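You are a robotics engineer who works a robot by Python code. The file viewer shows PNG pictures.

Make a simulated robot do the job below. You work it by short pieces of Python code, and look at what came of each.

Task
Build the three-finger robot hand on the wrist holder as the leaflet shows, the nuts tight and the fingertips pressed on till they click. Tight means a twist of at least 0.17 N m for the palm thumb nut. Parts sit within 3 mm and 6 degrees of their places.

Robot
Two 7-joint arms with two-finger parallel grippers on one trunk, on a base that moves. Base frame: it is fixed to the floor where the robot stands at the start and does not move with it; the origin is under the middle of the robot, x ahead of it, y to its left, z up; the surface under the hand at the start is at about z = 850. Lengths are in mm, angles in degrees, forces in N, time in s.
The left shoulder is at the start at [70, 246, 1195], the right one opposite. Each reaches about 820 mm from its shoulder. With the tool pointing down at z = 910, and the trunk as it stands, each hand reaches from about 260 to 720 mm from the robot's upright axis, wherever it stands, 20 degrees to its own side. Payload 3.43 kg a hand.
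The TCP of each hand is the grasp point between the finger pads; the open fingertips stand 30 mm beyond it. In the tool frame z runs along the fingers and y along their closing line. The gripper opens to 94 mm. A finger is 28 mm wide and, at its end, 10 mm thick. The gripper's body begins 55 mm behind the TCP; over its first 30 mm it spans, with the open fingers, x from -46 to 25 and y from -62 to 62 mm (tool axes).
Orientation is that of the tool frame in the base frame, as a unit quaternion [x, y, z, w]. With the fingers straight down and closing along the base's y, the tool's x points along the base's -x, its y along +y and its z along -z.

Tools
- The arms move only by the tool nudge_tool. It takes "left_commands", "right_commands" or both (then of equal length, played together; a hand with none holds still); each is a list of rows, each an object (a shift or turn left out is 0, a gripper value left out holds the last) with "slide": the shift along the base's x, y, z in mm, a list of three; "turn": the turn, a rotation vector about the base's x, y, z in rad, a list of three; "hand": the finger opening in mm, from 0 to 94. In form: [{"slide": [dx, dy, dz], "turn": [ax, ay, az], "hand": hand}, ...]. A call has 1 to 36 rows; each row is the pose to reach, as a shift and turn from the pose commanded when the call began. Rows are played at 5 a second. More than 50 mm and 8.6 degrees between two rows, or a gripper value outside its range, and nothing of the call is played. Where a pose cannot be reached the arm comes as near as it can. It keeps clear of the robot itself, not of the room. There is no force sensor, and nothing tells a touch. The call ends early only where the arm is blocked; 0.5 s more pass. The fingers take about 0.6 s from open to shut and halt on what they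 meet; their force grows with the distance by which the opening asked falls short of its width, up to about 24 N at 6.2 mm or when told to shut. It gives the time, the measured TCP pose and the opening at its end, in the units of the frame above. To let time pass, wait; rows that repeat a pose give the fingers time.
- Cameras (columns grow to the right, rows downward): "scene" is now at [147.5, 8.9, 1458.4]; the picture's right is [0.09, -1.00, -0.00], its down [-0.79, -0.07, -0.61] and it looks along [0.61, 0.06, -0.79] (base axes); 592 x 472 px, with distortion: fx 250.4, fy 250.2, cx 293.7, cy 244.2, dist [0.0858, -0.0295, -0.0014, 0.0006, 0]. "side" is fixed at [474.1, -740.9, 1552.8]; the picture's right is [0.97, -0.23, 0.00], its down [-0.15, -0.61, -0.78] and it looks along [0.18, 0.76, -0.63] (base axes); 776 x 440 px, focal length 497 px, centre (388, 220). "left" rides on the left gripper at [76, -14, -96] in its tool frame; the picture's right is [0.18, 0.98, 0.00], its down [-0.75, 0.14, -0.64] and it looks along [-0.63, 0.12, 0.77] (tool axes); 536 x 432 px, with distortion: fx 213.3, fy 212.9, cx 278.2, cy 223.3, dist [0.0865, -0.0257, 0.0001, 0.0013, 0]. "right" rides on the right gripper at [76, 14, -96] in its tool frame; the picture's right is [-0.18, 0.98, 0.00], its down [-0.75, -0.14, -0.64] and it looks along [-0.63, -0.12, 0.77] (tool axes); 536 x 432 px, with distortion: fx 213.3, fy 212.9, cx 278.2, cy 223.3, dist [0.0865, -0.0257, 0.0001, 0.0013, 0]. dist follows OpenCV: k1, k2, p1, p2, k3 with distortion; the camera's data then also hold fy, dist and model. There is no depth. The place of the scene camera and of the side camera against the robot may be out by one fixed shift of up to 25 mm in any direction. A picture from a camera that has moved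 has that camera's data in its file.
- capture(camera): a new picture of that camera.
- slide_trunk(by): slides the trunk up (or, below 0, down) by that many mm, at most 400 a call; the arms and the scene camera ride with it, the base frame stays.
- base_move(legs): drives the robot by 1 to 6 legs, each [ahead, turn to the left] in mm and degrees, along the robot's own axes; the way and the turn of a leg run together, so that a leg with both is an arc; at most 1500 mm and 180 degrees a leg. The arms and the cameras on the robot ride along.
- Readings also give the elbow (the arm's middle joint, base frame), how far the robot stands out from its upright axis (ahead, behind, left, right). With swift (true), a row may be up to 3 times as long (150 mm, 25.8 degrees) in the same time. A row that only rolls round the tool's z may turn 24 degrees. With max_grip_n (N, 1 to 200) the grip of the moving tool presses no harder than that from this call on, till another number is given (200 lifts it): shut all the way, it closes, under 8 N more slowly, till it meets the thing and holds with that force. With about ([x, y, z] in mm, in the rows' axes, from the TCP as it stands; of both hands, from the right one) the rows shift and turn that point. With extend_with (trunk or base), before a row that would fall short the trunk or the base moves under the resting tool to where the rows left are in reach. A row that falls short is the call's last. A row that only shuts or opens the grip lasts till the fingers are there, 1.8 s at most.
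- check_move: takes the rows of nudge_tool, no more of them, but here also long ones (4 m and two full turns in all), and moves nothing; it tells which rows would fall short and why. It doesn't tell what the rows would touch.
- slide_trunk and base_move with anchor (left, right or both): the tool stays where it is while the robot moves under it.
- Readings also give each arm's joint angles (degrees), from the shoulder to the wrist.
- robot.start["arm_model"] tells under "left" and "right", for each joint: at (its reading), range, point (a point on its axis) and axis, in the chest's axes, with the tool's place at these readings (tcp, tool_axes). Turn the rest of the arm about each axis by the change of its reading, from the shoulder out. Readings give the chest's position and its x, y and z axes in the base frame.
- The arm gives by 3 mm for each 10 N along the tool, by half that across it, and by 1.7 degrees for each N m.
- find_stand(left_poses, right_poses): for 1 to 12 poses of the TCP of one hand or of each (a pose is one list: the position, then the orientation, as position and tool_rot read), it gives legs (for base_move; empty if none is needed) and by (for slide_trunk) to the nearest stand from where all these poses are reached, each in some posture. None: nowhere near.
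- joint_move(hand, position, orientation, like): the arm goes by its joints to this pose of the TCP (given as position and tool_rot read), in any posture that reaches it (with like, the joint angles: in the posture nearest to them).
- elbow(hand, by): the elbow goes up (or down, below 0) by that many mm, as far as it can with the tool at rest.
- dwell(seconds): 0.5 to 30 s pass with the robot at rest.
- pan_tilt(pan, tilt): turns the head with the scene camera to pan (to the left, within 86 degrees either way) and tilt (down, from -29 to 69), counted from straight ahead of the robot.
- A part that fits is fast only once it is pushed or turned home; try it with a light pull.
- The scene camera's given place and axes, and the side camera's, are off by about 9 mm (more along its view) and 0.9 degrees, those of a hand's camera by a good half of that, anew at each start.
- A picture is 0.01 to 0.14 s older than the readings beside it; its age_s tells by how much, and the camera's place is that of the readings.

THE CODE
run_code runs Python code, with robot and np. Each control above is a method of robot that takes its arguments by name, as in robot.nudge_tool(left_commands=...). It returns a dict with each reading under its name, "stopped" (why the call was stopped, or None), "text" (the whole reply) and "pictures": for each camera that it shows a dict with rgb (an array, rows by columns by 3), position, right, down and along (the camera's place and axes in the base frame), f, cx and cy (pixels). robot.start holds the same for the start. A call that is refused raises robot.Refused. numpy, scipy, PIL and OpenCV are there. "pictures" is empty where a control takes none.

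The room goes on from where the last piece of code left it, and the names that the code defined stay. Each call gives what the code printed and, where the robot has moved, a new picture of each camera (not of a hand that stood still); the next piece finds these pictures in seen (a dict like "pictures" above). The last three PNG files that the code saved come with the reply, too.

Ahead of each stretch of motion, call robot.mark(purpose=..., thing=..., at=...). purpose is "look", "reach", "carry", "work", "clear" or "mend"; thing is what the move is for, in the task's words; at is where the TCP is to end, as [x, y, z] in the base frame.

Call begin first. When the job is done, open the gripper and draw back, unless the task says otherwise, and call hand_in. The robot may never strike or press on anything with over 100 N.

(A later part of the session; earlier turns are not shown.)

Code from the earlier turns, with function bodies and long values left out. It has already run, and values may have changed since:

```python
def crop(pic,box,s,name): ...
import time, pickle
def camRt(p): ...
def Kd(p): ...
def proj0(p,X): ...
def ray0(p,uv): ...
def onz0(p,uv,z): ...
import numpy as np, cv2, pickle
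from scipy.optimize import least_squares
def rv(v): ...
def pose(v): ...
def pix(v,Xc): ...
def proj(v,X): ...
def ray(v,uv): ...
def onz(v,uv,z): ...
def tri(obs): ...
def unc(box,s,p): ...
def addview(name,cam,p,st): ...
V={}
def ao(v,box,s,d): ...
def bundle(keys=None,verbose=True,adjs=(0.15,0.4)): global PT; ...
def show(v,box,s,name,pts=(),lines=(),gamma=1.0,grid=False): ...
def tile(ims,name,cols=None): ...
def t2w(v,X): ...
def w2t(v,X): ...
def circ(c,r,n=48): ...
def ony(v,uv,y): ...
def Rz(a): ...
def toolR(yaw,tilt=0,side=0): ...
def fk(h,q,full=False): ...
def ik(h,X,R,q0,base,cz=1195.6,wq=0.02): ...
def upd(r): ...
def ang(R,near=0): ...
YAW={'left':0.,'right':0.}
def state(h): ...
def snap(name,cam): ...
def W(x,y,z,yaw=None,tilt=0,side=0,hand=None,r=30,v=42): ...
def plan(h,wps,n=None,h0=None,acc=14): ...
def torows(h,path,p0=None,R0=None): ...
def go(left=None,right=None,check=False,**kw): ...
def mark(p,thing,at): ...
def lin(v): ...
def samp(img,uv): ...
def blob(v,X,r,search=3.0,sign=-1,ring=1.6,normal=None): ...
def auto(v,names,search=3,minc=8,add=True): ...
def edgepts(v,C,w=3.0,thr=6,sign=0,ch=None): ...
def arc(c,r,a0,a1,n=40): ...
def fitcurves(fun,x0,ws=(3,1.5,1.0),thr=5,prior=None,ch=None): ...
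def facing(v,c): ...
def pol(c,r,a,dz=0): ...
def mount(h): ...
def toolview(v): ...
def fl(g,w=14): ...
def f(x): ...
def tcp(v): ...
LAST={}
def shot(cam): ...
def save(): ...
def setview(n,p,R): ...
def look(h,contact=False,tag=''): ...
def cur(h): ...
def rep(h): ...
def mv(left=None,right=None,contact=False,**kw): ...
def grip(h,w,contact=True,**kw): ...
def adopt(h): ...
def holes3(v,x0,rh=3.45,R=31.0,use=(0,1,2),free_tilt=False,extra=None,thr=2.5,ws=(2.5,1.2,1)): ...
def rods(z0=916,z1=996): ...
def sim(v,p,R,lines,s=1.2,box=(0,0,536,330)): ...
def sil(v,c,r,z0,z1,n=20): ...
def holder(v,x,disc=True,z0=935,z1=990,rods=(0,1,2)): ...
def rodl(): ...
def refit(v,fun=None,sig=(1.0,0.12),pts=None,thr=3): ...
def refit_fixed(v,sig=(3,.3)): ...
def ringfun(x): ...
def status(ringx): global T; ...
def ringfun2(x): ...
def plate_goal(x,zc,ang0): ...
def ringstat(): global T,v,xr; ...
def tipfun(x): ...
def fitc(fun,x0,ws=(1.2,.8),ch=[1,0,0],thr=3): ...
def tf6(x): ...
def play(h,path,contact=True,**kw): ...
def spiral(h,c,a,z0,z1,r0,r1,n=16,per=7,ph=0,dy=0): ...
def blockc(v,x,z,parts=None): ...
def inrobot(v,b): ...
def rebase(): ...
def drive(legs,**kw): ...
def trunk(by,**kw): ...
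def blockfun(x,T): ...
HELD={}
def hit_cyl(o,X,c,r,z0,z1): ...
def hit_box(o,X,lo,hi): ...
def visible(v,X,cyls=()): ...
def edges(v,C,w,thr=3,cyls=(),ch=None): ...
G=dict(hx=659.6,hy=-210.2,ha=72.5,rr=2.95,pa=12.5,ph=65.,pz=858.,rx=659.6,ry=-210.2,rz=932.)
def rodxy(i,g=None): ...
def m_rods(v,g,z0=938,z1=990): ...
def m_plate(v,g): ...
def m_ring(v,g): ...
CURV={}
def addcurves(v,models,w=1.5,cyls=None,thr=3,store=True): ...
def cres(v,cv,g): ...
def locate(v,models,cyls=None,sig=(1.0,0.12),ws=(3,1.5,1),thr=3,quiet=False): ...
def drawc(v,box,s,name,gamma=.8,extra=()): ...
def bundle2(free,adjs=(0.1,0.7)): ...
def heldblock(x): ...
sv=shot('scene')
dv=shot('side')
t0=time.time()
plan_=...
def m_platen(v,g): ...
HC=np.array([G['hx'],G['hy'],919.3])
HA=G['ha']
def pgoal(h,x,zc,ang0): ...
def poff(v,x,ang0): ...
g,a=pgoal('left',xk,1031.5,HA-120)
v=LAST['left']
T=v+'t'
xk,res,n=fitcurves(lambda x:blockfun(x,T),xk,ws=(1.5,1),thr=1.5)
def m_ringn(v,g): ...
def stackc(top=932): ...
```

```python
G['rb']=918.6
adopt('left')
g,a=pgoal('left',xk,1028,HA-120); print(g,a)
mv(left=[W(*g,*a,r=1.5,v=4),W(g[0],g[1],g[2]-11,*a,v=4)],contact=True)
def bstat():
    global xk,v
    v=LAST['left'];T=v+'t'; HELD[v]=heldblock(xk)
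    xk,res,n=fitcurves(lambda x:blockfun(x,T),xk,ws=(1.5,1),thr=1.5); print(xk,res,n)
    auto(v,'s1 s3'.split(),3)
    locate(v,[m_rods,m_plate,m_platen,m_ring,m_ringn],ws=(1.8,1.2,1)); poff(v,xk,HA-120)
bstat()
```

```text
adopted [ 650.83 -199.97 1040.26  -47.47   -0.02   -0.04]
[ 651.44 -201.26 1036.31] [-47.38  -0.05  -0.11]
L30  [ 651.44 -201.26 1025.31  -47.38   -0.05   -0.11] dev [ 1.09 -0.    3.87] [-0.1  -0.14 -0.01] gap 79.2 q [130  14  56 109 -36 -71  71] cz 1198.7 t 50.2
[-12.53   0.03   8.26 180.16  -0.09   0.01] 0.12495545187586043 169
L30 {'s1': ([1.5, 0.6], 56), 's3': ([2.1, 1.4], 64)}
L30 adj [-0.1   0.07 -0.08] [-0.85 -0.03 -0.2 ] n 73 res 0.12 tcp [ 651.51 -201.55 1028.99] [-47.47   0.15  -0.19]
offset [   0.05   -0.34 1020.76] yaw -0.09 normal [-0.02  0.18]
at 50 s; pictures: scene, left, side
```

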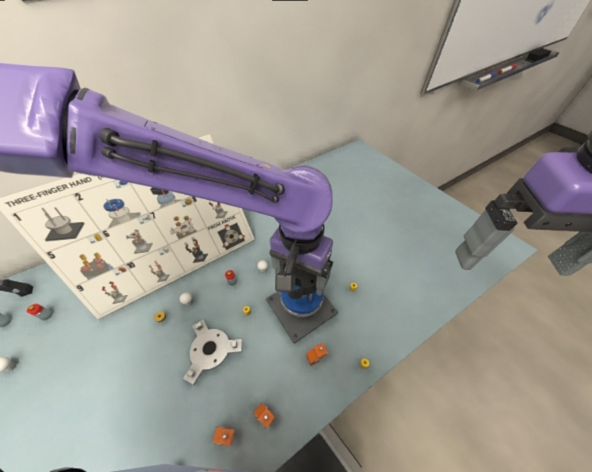

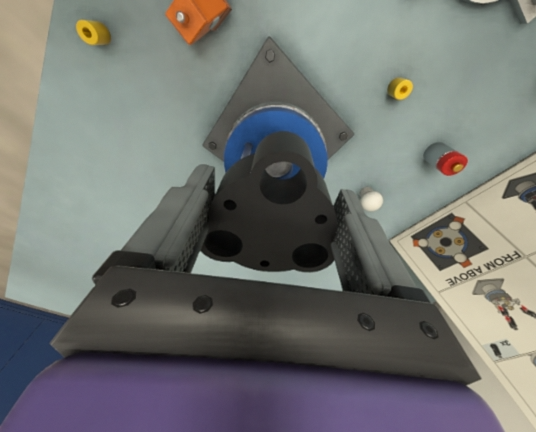

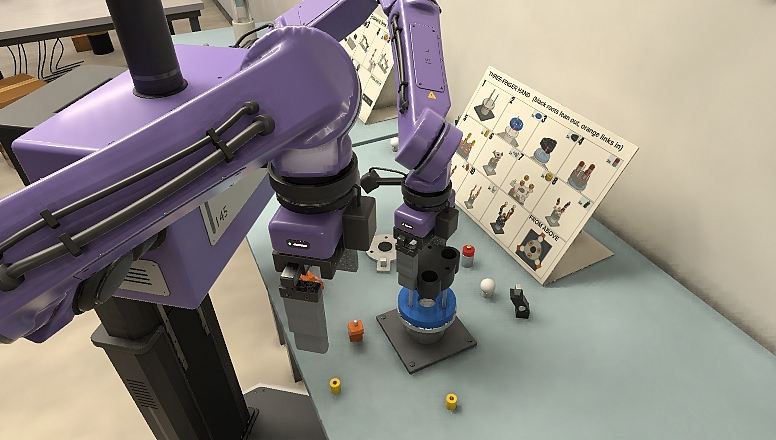

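```python
s0=state('left'); cc=s0[:2]+[0.15,0.5]
mark('work','black motor block',[cc[0],cc[1],1025])
play('left',spiral('left',cc,s0[3:],1028.0,1024.8,1.1,0.3,n=14,ph=1.3))
bstat()
```

```text
L31  [ 651.87 -200.64 1024.8   -47.38   -0.05   -0.11] dev [ 0.23 -1.57  5.19] [-0.04  0.    0.01] gap 79.2 q [130  14  56 109 -36 -71  71] cz 1198.5 t 53.2
[-12.54   0.03   8.27 180.15  -0.11   0.03] 0.12308369901280675 169
L31 {'s1': ([0.6, 0.9], 57), 's3': ([-0.1, 1.5], 63)}
L31 adj [-0.04  0.03 -0.08] [-0.41  0.7  -1.08] n 73 res 0.12 tcp [ 651.58 -201.67 1028.91] [-47.44  -0.01  -0.19]
offset [   0.12   -0.44 1020.64] yaw -0.06 normal [0.09 0.02]
at 53 s; pictures: scene, side
```

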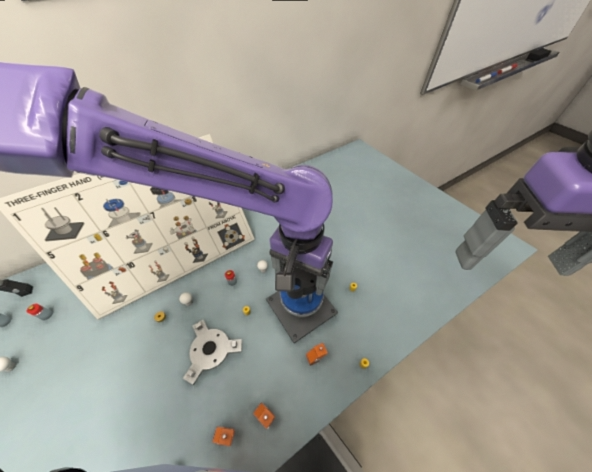

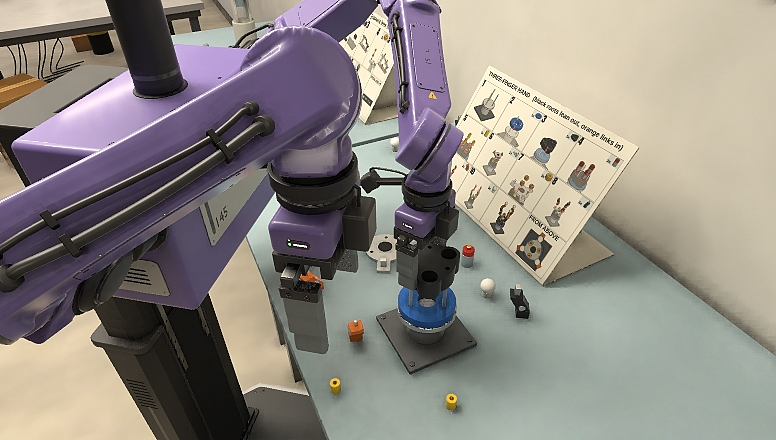

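```python
dv=shot('side'); look('right'); rr=LAST['right']
p,R=tcp(v); cw=p+R@xk[:3]
def blockw(u,x):
    o=[]; c=np.array([x[0],x[1],x[2]])
    for i in range(3):
        a=x[3]+120*i; o+=[circ(pol(c,31,a),3.45,16),circ(pol(c,34,a+60),12.4,30)]
    return o
ims=[]
for u,box in((dv,(395,225,470,335)),(rr,(395,60,536,190))):
    cy=stackc()+[(cw[:2],41,992,1021)]+[(pol(cw,34,HA+60+120*i)[:2],19,992,1021) for i in range(3)]
    if u==rr: auto(u,'s2 s3'.split(),3); locate(u,[m_rods,m_plate,m_platen,m_ring],cyls=cy,ws=(2,1.2,1))
    else:
        cv=addcurves(u,[m_rods],1.2,cy,store=False); s=least_squares(lambda x:np.r_[cres(u,cv,{**G,'hx':G['hx']+x[0]*.94,'hy':G['hy']-x[0]*.33})],[0.],loss='cauchy',f_scale=.3); print('rods lateral',s.x,len(s.fun))
    ims.append(show(u,box,7,None,lines=blockw(u,[*cw,HA])+m_rods(u,G),gamma=.55))
tile(ims,'a.png')
```

```text
R5  [ 490.52 -408.05 1208.65  -25.36    0.     -0.02] dev [-0.7   1.51  0.21] [-0.1  -0.07  0.01] gap 93.9 q [ 154   65   59  124   83  124 -168] cz 1198.5 t 53.2
rods lateral [-0.2] 35
R5 {'s2': ([-0.8, 0.2], 31), 's3': ([-1.4, 1.3], 56)}
R5 adj [ 0.22 -0.02  0.07] [ 0.47  0.61 -0.61] n 98 res 0.13 tcp [ 491.09 -407.   1207.89] [-25.29  -0.07   0.19]
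at 53 s; pictures: a.png
```

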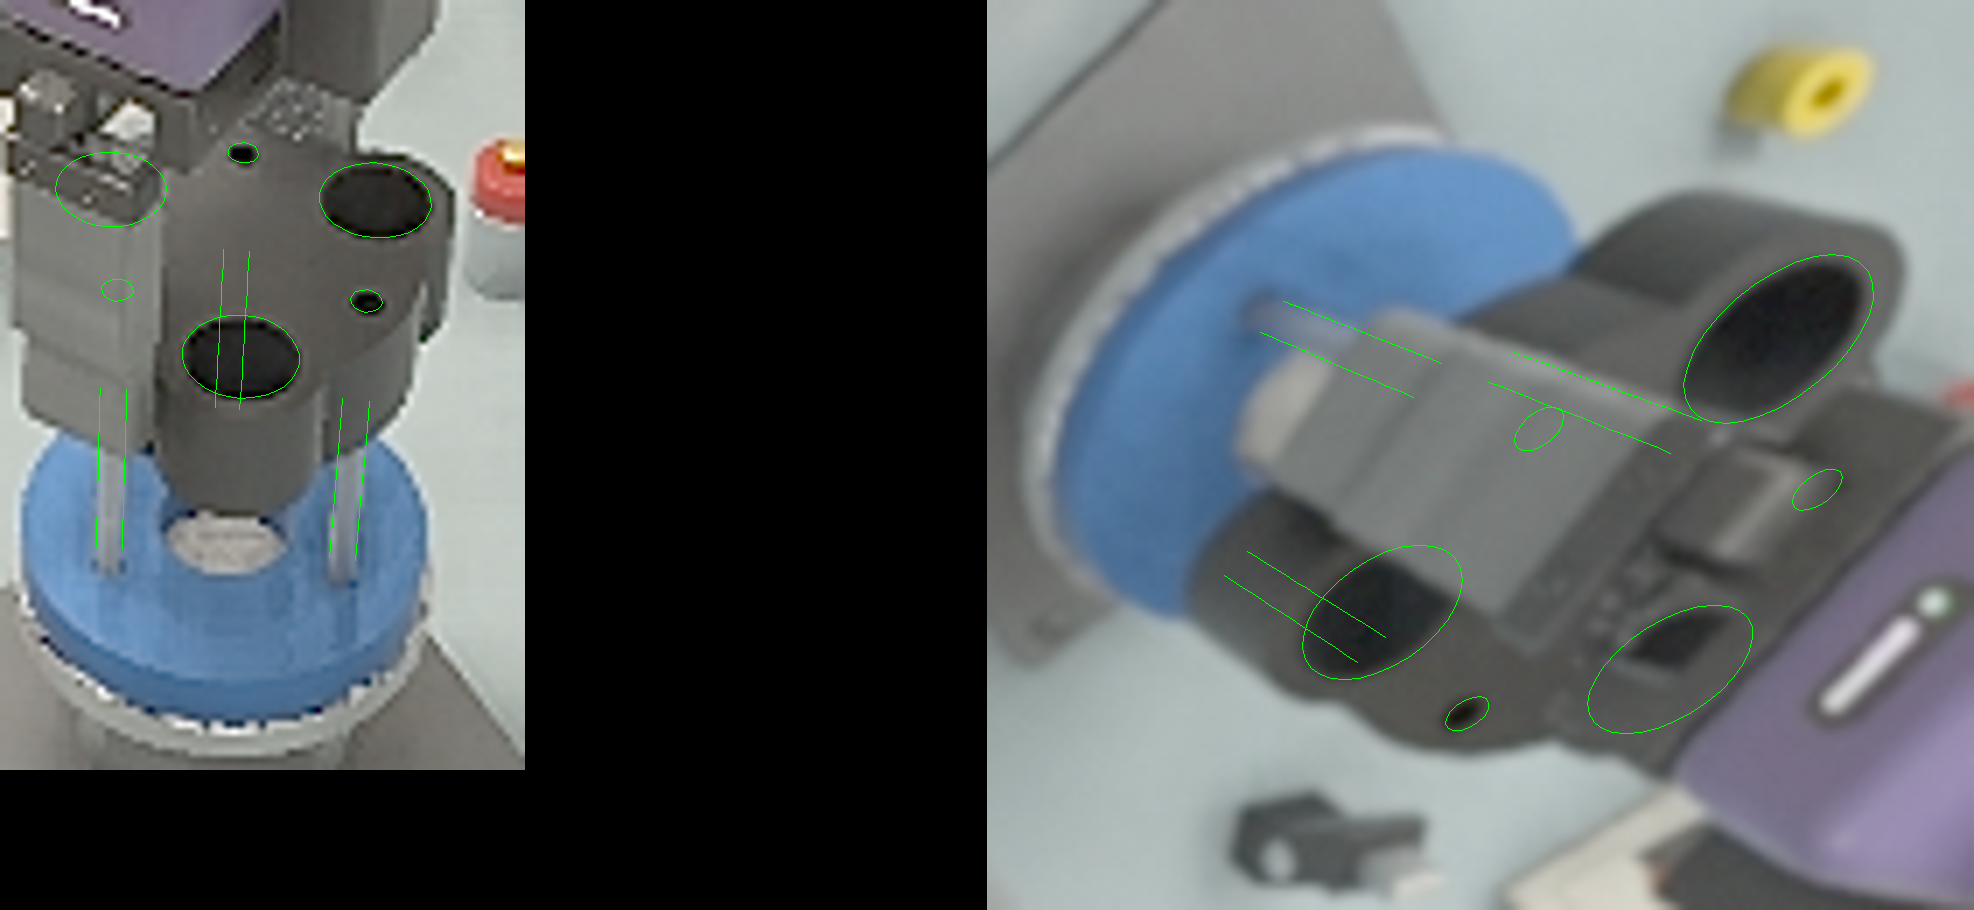

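```python
def f2(x):
    a=blockw(dv,[*x,HA]); b=blockw(rr,[*x,HA])
    return [(dv,a[i]) for i in(0,3,4,5)]+[(rr,b[i]) for i in(1,4)]
x,res,n=fitcurves(f2,cw,ws=(1.5,1),thr=1.2); print(x-[G['hx'],G['hy'],0],res,n)
for u,idx in((dv,(0,3,4,5)),(rr,(1,4))):
    x,res,n=fitcurves(lambda x:[(u,blockw(u,[x[0],x[1],cw[2],HA])[i]) for i in idx],cw[:2],ws=(1.5,1),thr=1.2); print(u,x-[G['hx'],G['hy']],res,n)
```

```text
[  -0.08   -1.58 1020.79] 0.1443564331139719 141
D5 [-0.01 -1.28] 0.12115018210238082 94
R5 [-0.06 -1.67] 0.21849538820597947 46
at 53 s; pictures: none, as the robot has not moved
```

```python
a=list(state('left')[3:]); cc=np.array([651.55,-200.35])
path=np.vstack([[[*state('left')[:2],1030.5,*a,0],[cc[0],cc[1]+.3,1030.6,*a,0]],spiral('left',cc,a,1029.8,1027.6,0.9,0.6,n=10,per=6,ph=2.2),[[*cc,1026.3,*a,0],[*cc,1025,*a,0]]])
play('left',path)
bstat()
```

```text
L32  [ 651.55 -200.35 1025.    -47.38   -0.05   -0.11] dev [ 0.11 -2.48  0.22] [-0.05  0.06 -0.02] gap 79.2 q [129  15  56 109 -37 -71  71] cz 1198.6 t 56.4
[-12.54   0.03   8.27 180.15  -0.11   0.03] 0.12303006579336911 168
L32 {'s1': ([-1.7, 1.1], 57), 's3': ([-1.4, 1.4], 63)}
L32 adj [ 0.    0.   -0.02] [ 0.3   1.73 -0.25] n 70 res 0.11 tcp [ 651.95 -201.12 1024.96] [-47.42  -0.06  -0.19]
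offset [   0.48    0.12 1016.68] yaw -0.03 normal [ 0.11 -0.01]
at 56 s; pictures: scene, left, side
```

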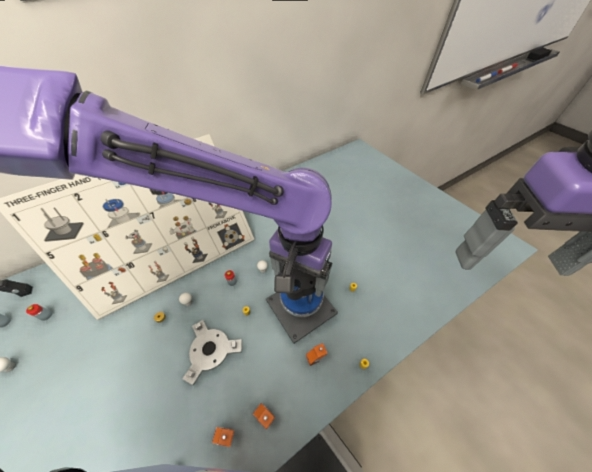

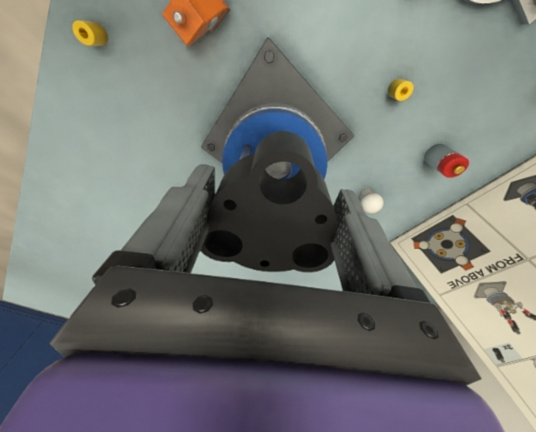

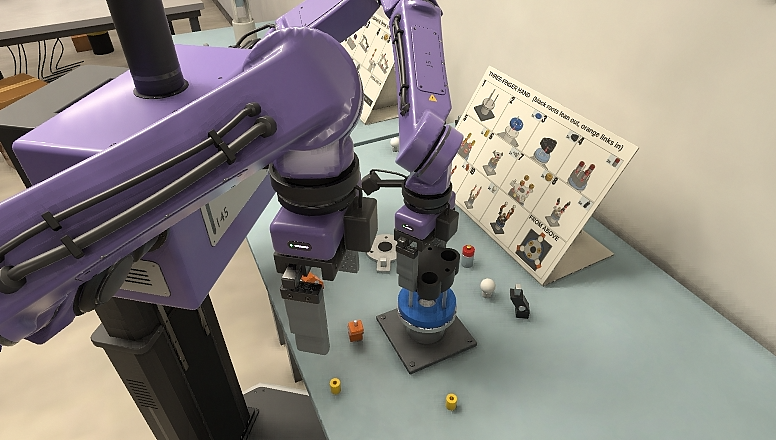

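```python
s0=state('left')
mark('carry','black motor block',[651.7,-200.7,967])
mv(left=[W(s0[0]+.1,s0[1]-.3,1012,*s0[3:],r=2,v=5),W(s0[0]+.1,s0[1]-.3,977,*s0[3:],r=3,v=10),W(s0[0]+.1,s0[1]-.3,966,*s0[3:],v=5)],contact=True)
v=LAST['left'];T=v+'t'
xk2,res,n=fitcurves(lambda x:[c for i,c in enumerate(blockfun(x,T)) if i%2],xk,ws=(1.5,1),thr=1.5); p,R=tcp(v); print(xk2,res,n,p+R@xk2[:3])
```

```text
L33  [ 651.65 -200.65  966.    -47.38   -0.05   -0.11] dev [ 0.   -1.77  5.14] [-0.05  0.02 -0.01] gap 79.2 q [124  11  52 108 -45 -64  72] cz 1198.2 t 58.5
[-12.33   0.01   8.04 180.02  -0.15   0.25] 0.12498789592286513 91 [ 659.99 -211.51  963.1 ]
at 58 s; pictures: scene, left, side
```

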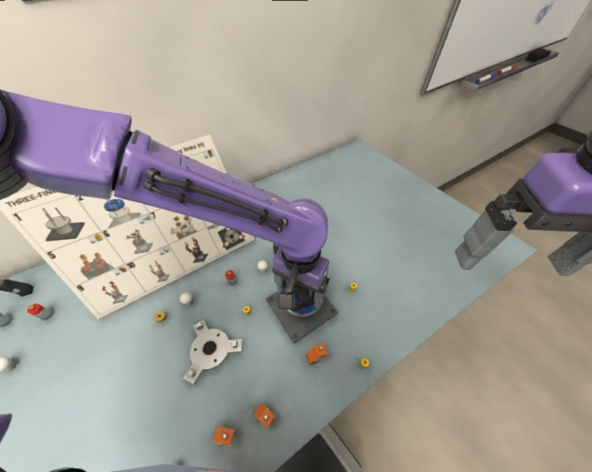

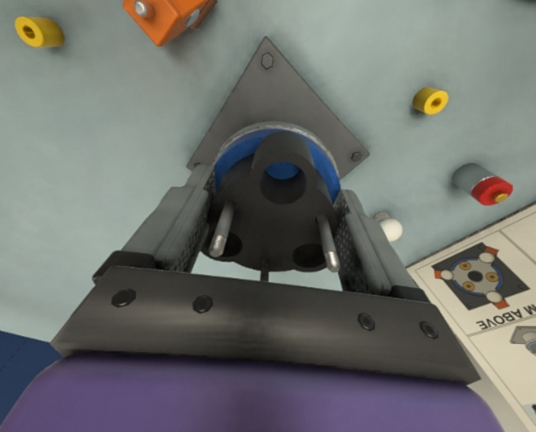

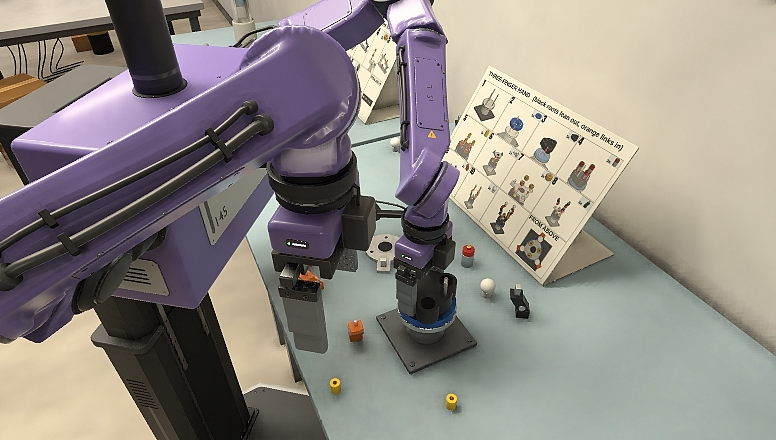

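```python
HELD[v]=heldblock(xk); auto(v,'s1 s3'.split(),4)
locate(v,[m_plate,m_platen,m_ringn],ws=(3,1.2,1),sig=(2,.15)); poff(v,xk,HA-120)
p,R=tcp(v); dv=shot('side')
def bb(x): return [(v,arc(pol([*HC[:2],x[0]],34,HA+60),18,HA+60-45,HA+60+45,20))]
print('block bottom',fitcurves(bb,[933.],ws=(2.5,1),thr=1.5))
print('ring top',fitcurves(lambda x:[(v,arc([G['rx'],G['ry'],x[0]],48,HA+60+a0,HA+60+a1,20)) for a0,a1 in((-55,-28),(28,55))],[931.3],ws=(1.2,1),thr=1))
tile([drawc(v,(195,100,365,280),5,None,gamma=.55),show(dv,(390,260,470,345),10,None,gamma=.6)],'a.png')
```

```text
L33 {'s1': ([-0.1, 1.2], 66), 's3': ([-1.0, 1.5], 66)}
L33 adj [ 0.04  0.06 -0.03] [-0.08  0.56 -0.9 ] n 54 res 0.12 tcp [ 651.45 -201.83  970.15] [-47.42  -0.09  -0.18]
offset [ -0.01  -0.59 961.86] yaw -0.03 normal [ 0.13 -0.04]
block bottom (array([931.93]), 0.4451637420528186, 12)
ring top (array([932.16]), 0.1394818045613491, 36)
at 58 s; pictures: a.png
```

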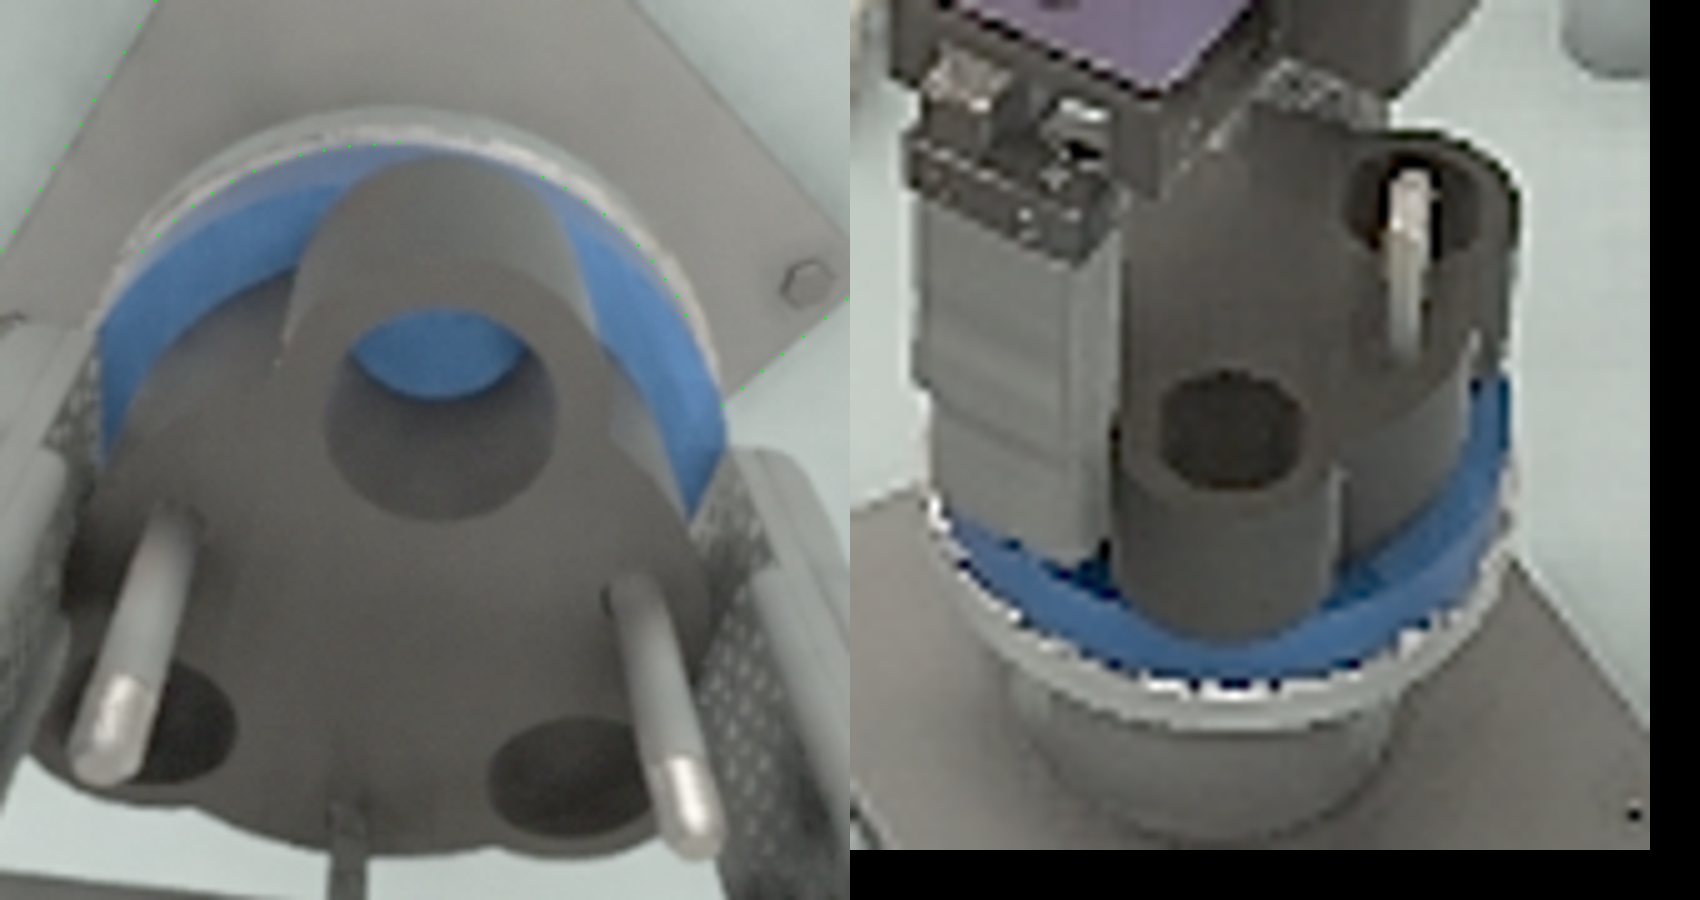

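```python
ZT=848.2
tile([show('L33',(440,150,525,215),8,None),show('L29',(405,130,470,185),8,None),show(dv,(450,238,486,274),12,None)],'b.png')
print(PT['m3'],onz('L29',(449,165),896),onz('L33',(499,198),896))
mark('clear','black motor block',[651.5,-201,1050])
s0=state('left')
m3=PT['m3']
rows=[W(s0[0],s0[1]-.5,970,*s0[3:],hand=90,r=1,v=2.5),W(s0[0],s0[1]-.5,1062,s0[3],r=25)]
mv(left=rows[:1],contact=True)
mark('reach','motor',[m3[0],m3[1],910])
mv(left=[W(s0[0],s0[1]-.5,1065,s0[3],r=25),W(760,-95,1050,-25,hand=50,r=50),W(m3[0],m3[1],950,-17.5,hand=44)])
v=LAST['left']
show(v,(220,100,340,220),7,'a.png',pts=[m3]);
```

```text
[792.05 -63.23 893.83] [791.23 -65.   896.  ] [789.7 -66.7 896. ]
L34  [ 651.65 -201.15  970.    -47.38   -0.05   -0.11] dev [-0.12 -2.52  0.05] [-0.13  0.04  0.02] gap 90.1 q [124  11  52 109 -45 -64  72] cz 1197.5 t 59.6
L35  [792.9  -63.43 948.69 -17.71   0.08   0.06] dev [ 0.94 -0.22 -1.44] [ 0.04 -0.11 -0.23] gap 44.0 q [127  35  35 109 -50 -63  76] cz 1196.9 t 62.3
at 62 s; pictures: scene, left, side, a.png
```

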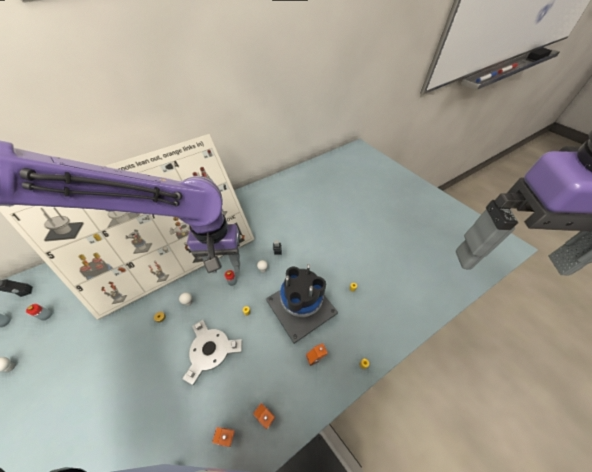

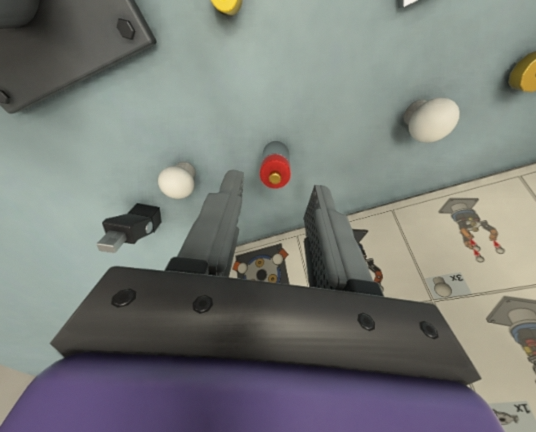

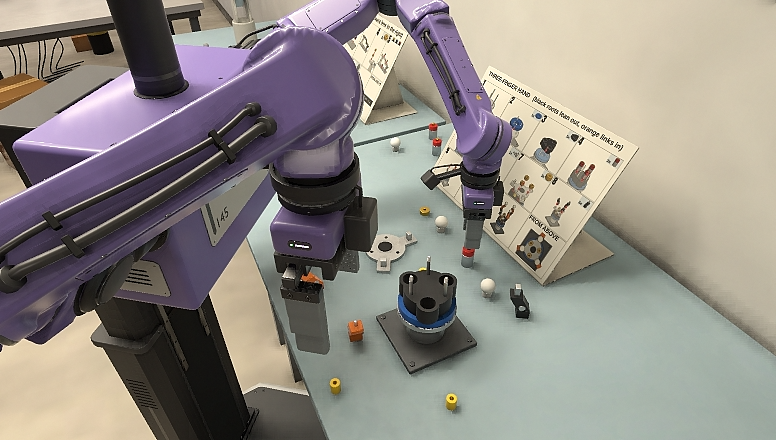

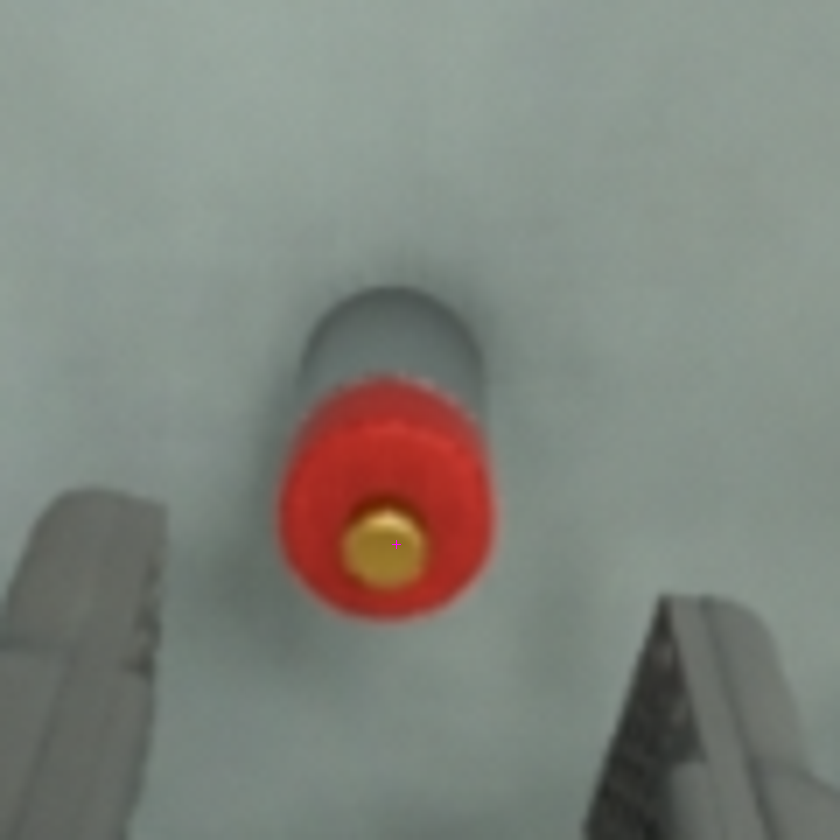

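```python
def stackc(top=962):
    c=[G['hx'],G['hy']]; return [(c,46.5,908,932),(c,33,850,908),(c,39,932,top)]+[(pol([*c,0],34,HA+60+120*i),17,932,top) for i in range(3)]+[(rodxy(i),2.2,top,1000) for i in range(3)]
locate(v,[m_plate,m_platen],ws=(3,1.2,1),sig=(.6,.1))
def motor(u,x):
    a=facing(u,x); c=x[:2]
    return [(u,arc([*c,x[3]],x[2],a+100,a+260,24)),(u,arc([*c,x[4]],x[2],a-60,a+60,20)),(u,arc([*c,x[5]],x[2],a-60,a+60,20))]+sil(u,c,x[2],852,886,12)
x0=[792,-64.3,11.8,890,ZT,878]
for us in([v],[v,'L33','L29','L32']):
    xm,res,n=fitcurves(lambda x:sum([motor(u,x) for u in us],[]),x0,ws=(2.5,1.2,1),thr=2.5); print(xm,res,n)
tile([show(u,(q[0]-28,q[1]-28,q[0]+28,q[1]+28),9,None,lines=[C for _,C in motor(u,xm)]) for u in(v,'L33') for q in[proj(u,[*xm[:2],875])[0]]],'a.png')
```

```text
L35 adj [-0.   -0.04 -0.02] [ 0.59  0.01 -0.02] n 19 res 0.09 tcp [793.56 -63.45 948.72] [-17.73   0.12   0.07]
[974.15 -95.08  40.34 524.19 385.72 489.65] 0.08763453616338225 67
[793.16 -64.26  11.78 887.57 846.15 876.86] 0.24026065298130275 342
at 62 s; pictures: a.png
```

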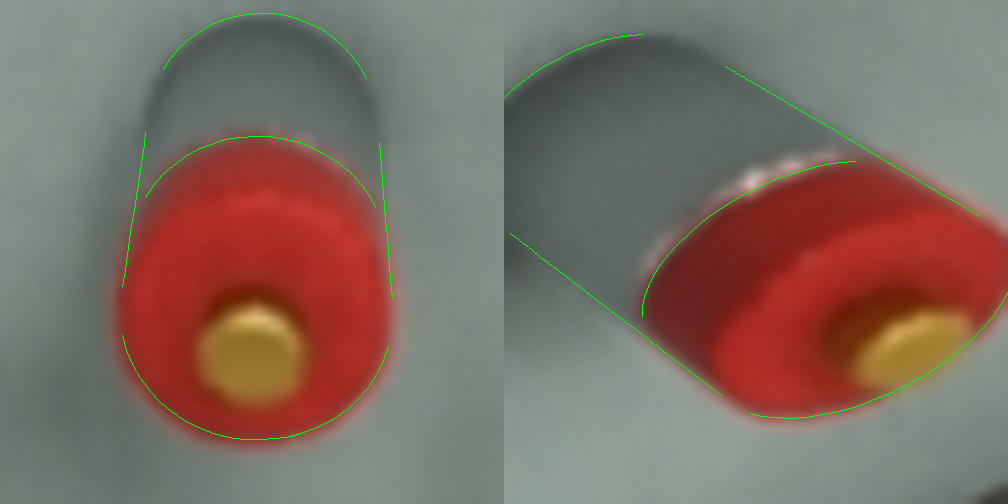

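```python
adopt('left')
def motor1(u,x,r=11.85,dz=0):
    a=facing(u,x); c=x[:2]; z=x[2]
    return [(u,arc([*c,z],r,a+100,a+260,24)),(u,arc([*c,z-41],r,a-60,a+60,20)),(u,arc([*c,z-10.7],r,a-60,a+60,20))]+sil(u,c,r,z-36,z-2,12)
xm,res,n=fitcurves(lambda x:motor1(v,x),[793.1,-64.3,887.6],ws=(1.5,1),thr=2.5,prior=np.array([0,0,1.])); print(xm,res,n)
mv(left=[W(xm[0],xm[1],925,-17.5,r=8,v=16),W(xm[0],xm[1],907,-17.5,v=9)])
grip('left',0)
v=LAST['left'];T=v+'t'
def motort(T,x,r=11.85):
    a=facing(T,x); c=x[:2]; z=x[2]
    return [(T,arc([*c,z],r,a+135,a+225,20)),(T,arc([*c,z+41],r,a-55,a+55,20)),(T,arc([*c,z+10.7],r,a-45,a+45,20)),(T,circ([*c,z-5.5],4.5,20))]
xt,res,n=fitcurves(lambda x:motort(T,x),[0,0,19.4],ws=(2,1.2,1),thr=2.5); print(xt,res,n)
show(T,(240,140,320,235),8,'a.png',lines=[C for _,C in motort(T,xt)]);
```

```text
adopted [793.56 -63.45 948.72 -17.73   0.12   0.07]
[793.3  -64.59 887.9 ] 0.12986490800354325 87
L36  [792.24 -65.02 907.12 -17.35  -0.05   0.  ] dev [-1.63 -0.67  0.18] [0.03 0.07 0.25] gap 44.0 q [121  33  35 107 -55 -58  77] cz 1197.2 t 63.6
L37  [792.24 -65.02 907.12 -17.35  -0.05   0.  ] dev [-0.77 -0.36  0.01] [0.01 0.03 0.09] gap 23.5 q [121  33  35 107 -55 -58  77] cz 1197.2 t 64.2
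[-0.82  0.05 18.58] 0.13405106881628032 68
at 64 s; pictures: scene, left, side, a.png
```

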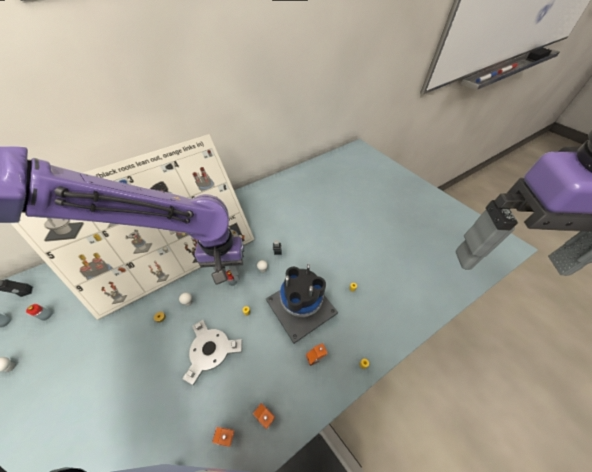

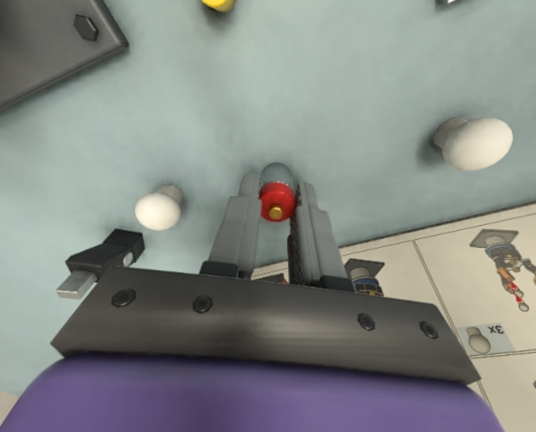

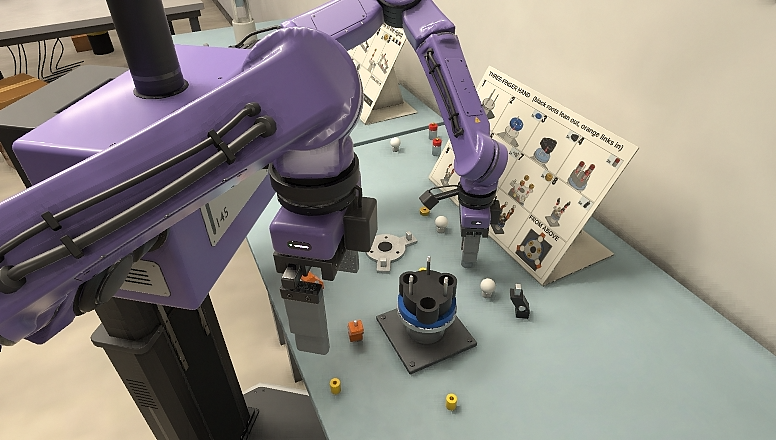

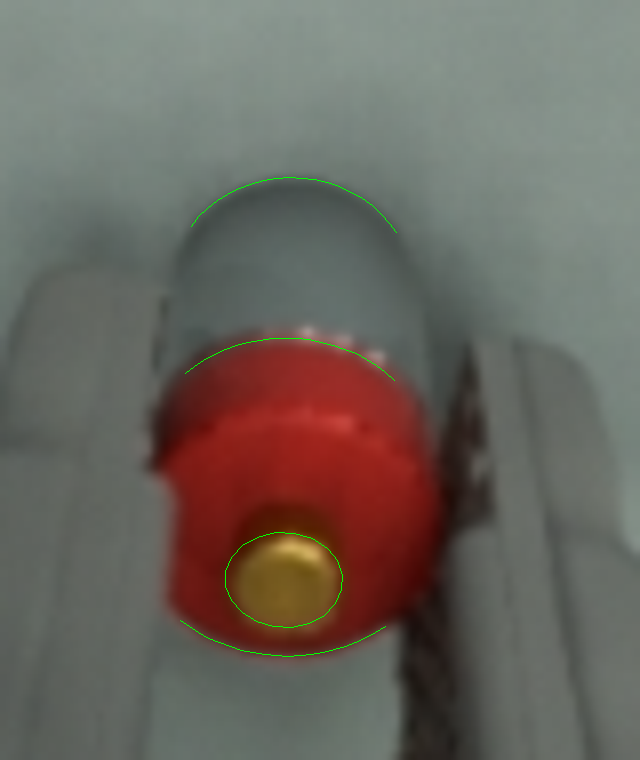

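```python
G.update(bx=660.0,by=-210.6,ba=72.45,bz=961.8)
def pocket(i,g=None):
    g=g or G; return pol([g['bx'],g['by'],g['bz']],34,g['ba']+60+120*i)   # 0:132.5  1:252.5  2:12.5
FULL=set()
def m_block(v,g):
    c=[g['bx'],g['by'],g['bz']]; o=[circ(pocket(i,g),12.4,30) for i in range(3) if i not in FULL]
    fa=facing(v,c)
    for i in range(3):
        a=g['ba']+120*i
        if np.cos(np.radians(G['ba']+120*i-fa))<0.1: o.append(arc(c,40,a-28,a+28,12))
        if np.cos(np.radians(G['ba']+120*i+60-fa))<-0.3: o.append(arc(pocket(i,g),18,a+20,a+100,12))
    return o
def hgoal(h,xt,target,yaw,tilt=0,side=0):
    return np.array(target,float)-toolR(yaw,tilt,side)@np.array(xt,float)
xt=np.array([-.95,0.05,19.]); xb=xt+[0,0,40.5]
g=hgoal('left',xb,pocket(1)+[0,0,8],-17.5); print(g)
mark('carry','motor',[g[0],g[1],992])
mv(left=[W(790,-67,1078,-17.5,r=70),W(g[0],g[1],1082,-17.5,r=28),W(*g,-17.5,v=22)])
v=LAST['left'];T=v+'t'; HELD[v]=[(xt[:2],13,xt[2]-7,xt[2]+42)]
print(fitcurves(lambda x:motort(T,x),xt,ws=(1.5,1),thr=2.5))
auto(v,'s1 s2'.split(),3)
locate(v,[m_plate,m_platen,m_block,m_ringn,lambda v,g:m_rods(v,g,966,990)],ws=(2.5,1.2,1),thr=1.5)
p,R=tcp(v); print('off',p+R@xb-pocket(1))
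drawc(v,(220,60,420,260),4.5,'a.png',gamma=.6);
```

```text
[ 648.83 -242.78 1029.3 ]
L38  [ 648.19 -244.24 1030.36  -17.26   -0.28    0.05] dev [-0.74 -1.69  1.23] [0.15 0.28 0.27] gap 23.5 q [133   3  52 100 -26 -68  94] cz 1197.3 t 67.4
(array([-0.6 , -0.09, 18.23]), 0.2353082091278768, 68)
L38 {'s1': ([0.1, 1.1], 68), 's2': ([0.9, 0.8], 54)}
L38 adj [0.04 0.08 0.06] [-0.85 -0.83  0.82] n 188 res 0.24 tcp [ 647.21 -244.93 1031.07] [-17.2   -0.36   0.06]
off [-1.96 -1.97  9.76]
at 67 s; pictures: scene, left, side, a.png
```

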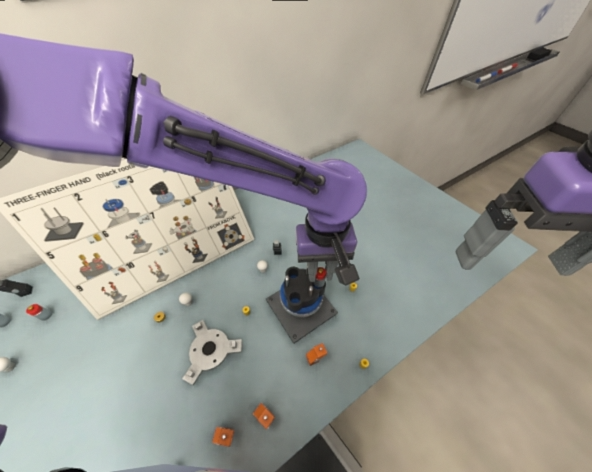

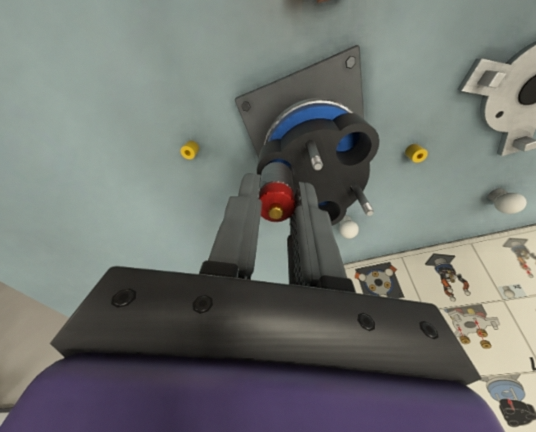

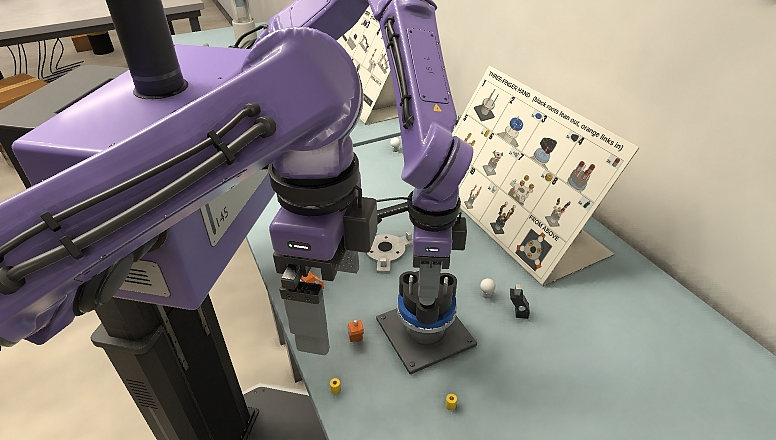

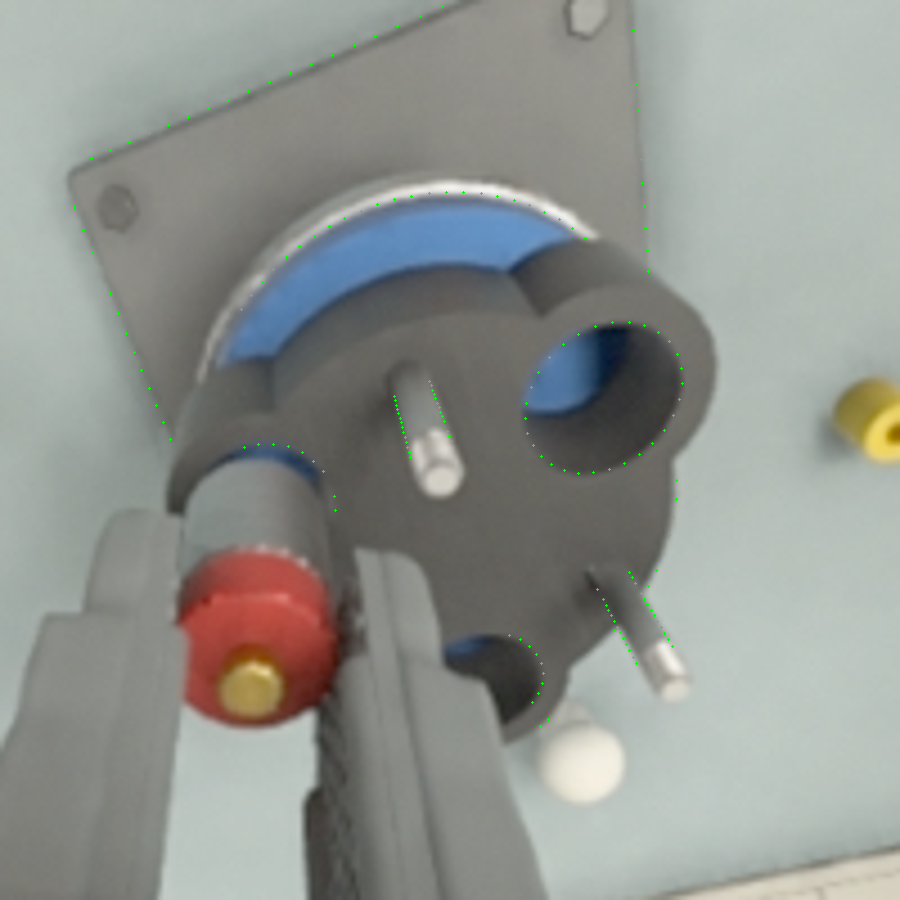

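```python
rodsU=lambda v,g:m_rods(v,g,966,990)
def fitG(vs,models,keys,ws=(1.5,1),thr=1.5,prior=None,cyls=None):
    x0=np.array([G[k] for k in keys])
    for w in ws:
        cv={u:addcurves(u,models,w,cyls,thr,store=False) for u in vs}
        s=least_squares(lambda x:np.concatenate([cres(u,cv[u],{**G,**dict(zip(keys,x))}) for u in vs]+([(x-x0)*prior] if prior is not None else [])),[G[k] for k in keys],loss='cauchy',f_scale=.3); G.update(zip(keys,s.x))
    print(dict(zip(keys,s.x.round(2).tolist())),np.median(np.abs(s.fun)).round(2),len(s.fun))
locate(v,[m_plate,m_platen,rodsU],ws=(1.5,1),thr=1.5)
fitG([v],[m_block],['bx','by','ba','bz'],prior=np.array([0,0,0,1.]))
p,R=tcp(v); print('off',p+R@xb-pocket(1))
# the motor's foot in the tool, from its own outline
a_=facing(T,xt)
xf,res,n=fitcurves(lambda x:[(T,arc([x[0],x[1],xb[2]],11.85,a_-70,a_+70,30))],xb[:2],ws=(1.5,1),thr=2); print('foot',xf,res,n)
```

```text
L38 adj [0.06 0.06 0.06] [-0.84 -1.02 -0.05] n 102 res 0.12 tcp [ 647.26 -245.08 1030.23] [-17.2   -0.35   0.09]
{'bx': 659.75, 'by': -211.43, 'ba': 72.39, 'bz': 961.83} 0.11 64
off [-1.6  -1.27  8.9 ]
foot [-0.59  0.01] 0.10765011564618392 30
at 67 s; pictures: none, as the robot has not moved
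```

```python
adopt('left'); xb[:2]=[-0.7,0.0]
g=hgoal('left',xb,pocket(1),-17.3); print(g)
mv(left=[W(g[0],g[1],g[2]+5,-17.3,r=1.5,v=4),W(g[0],g[1],g[2]-4,-17.3,v=4)],contact=True)
v=LAST['left'];T=v+'t'; HELD[v]=HELD['L38']
auto(v,'s1 s2'.split(),3)
locate(v,[m_plate,m_platen,m_block,rodsU],ws=(2.5,1.2,1),thr=1.5)
p,R=tcp(v); print('off',p+R@xb-pocket(1))
```

```text
adopted [ 647.26 -245.08 1030.23  -17.2    -0.35    0.09]
[ 648.79 -243.63 1021.33]
L39  [ 648.79 -243.63 1017.33  -17.3    -0.      0.  ] dev [1.55 1.   0.13] [ 0.03 -0.18 -0.02] gap 23.5 q [132   3  51 101 -29 -66  95] cz 1198.2 t 68.6
L39 {'s1': ([0.8, 0.8], 67), 's2': ([0.7, 0.3], 48)}
L39 adj [-0.02  0.07  0.04] [-0.25 -0.79 -0.87] n 157 res 0.13 tcp [ 649.99 -243.41 1016.51] [-17.28   0.11   0.04]
off [ 1.32  0.23 -4.82]
at 69 s; pictures: scene, left, side
```

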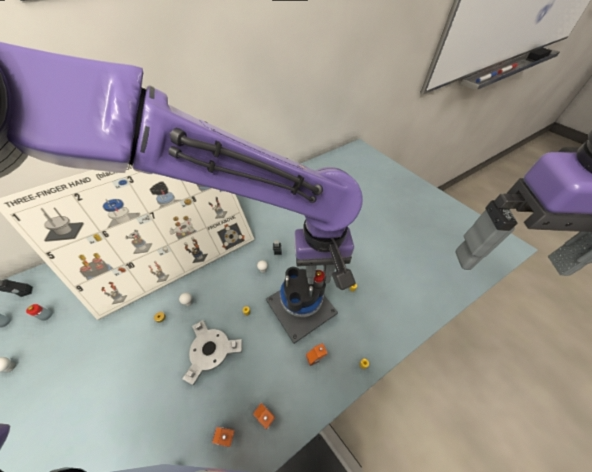

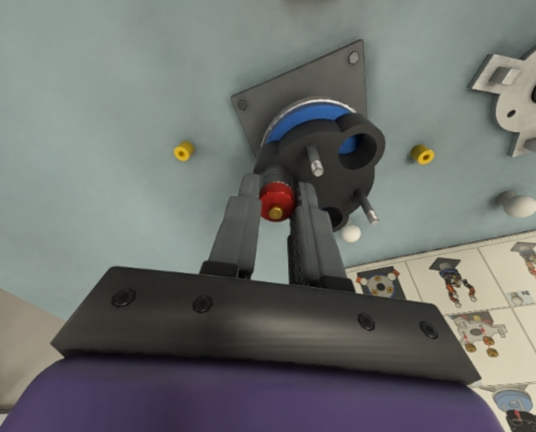

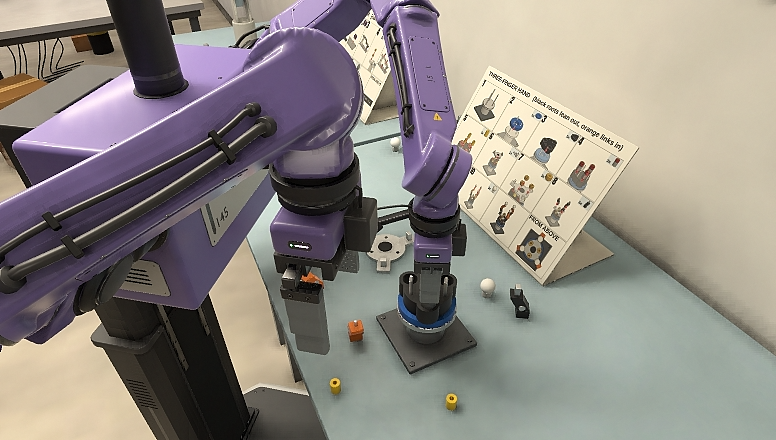

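```python
def capfit(T,x0): 
    return fitcurves(lambda x:[c for i,c in enumerate(motort(T,x)) if i!=1],x0,ws=(1.5,1),thr=2.5)
print(capfit('L38t',xt),capfit(T,xt))
s0=state('left')
if abs(capfit(T,xt)[0][2]-capfit('L38t',xt)[0][2])<1.5:
    mv(left=[W(s0[0]-.7,s0[1]-.1,s0[2]-5,-17.3,r=2,v=5),W(s0[0]-.7,s0[1]-.1,994,-17.3,v=7)],contact=True)
    v=LAST['left'];T=v+'t'; print(capfit(T,xt))
show(v,(230,110,390,250),5,'a.png',gamma=.6);
```

```text
(array([-1.64,  0.09, 19.58]), 0.15610708764009174, 46) (array([-1.43,  0.  , 19.28]), 0.2195378684948308, 50)
L40  [ 648.09 -243.73  994.    -17.3    -0.      0.  ] dev [ 0.83  0.46 -0.22] [-0.01 -0.28  0.03] gap 23.5 q [130   1  49 101 -31 -62  94] cz 1198.2 t 69.8
(array([ 2.3 ,  0.45, 14.35]), 0.31787946982360027, 48)
at 70 s; pictures: scene, left, side, a.png
```

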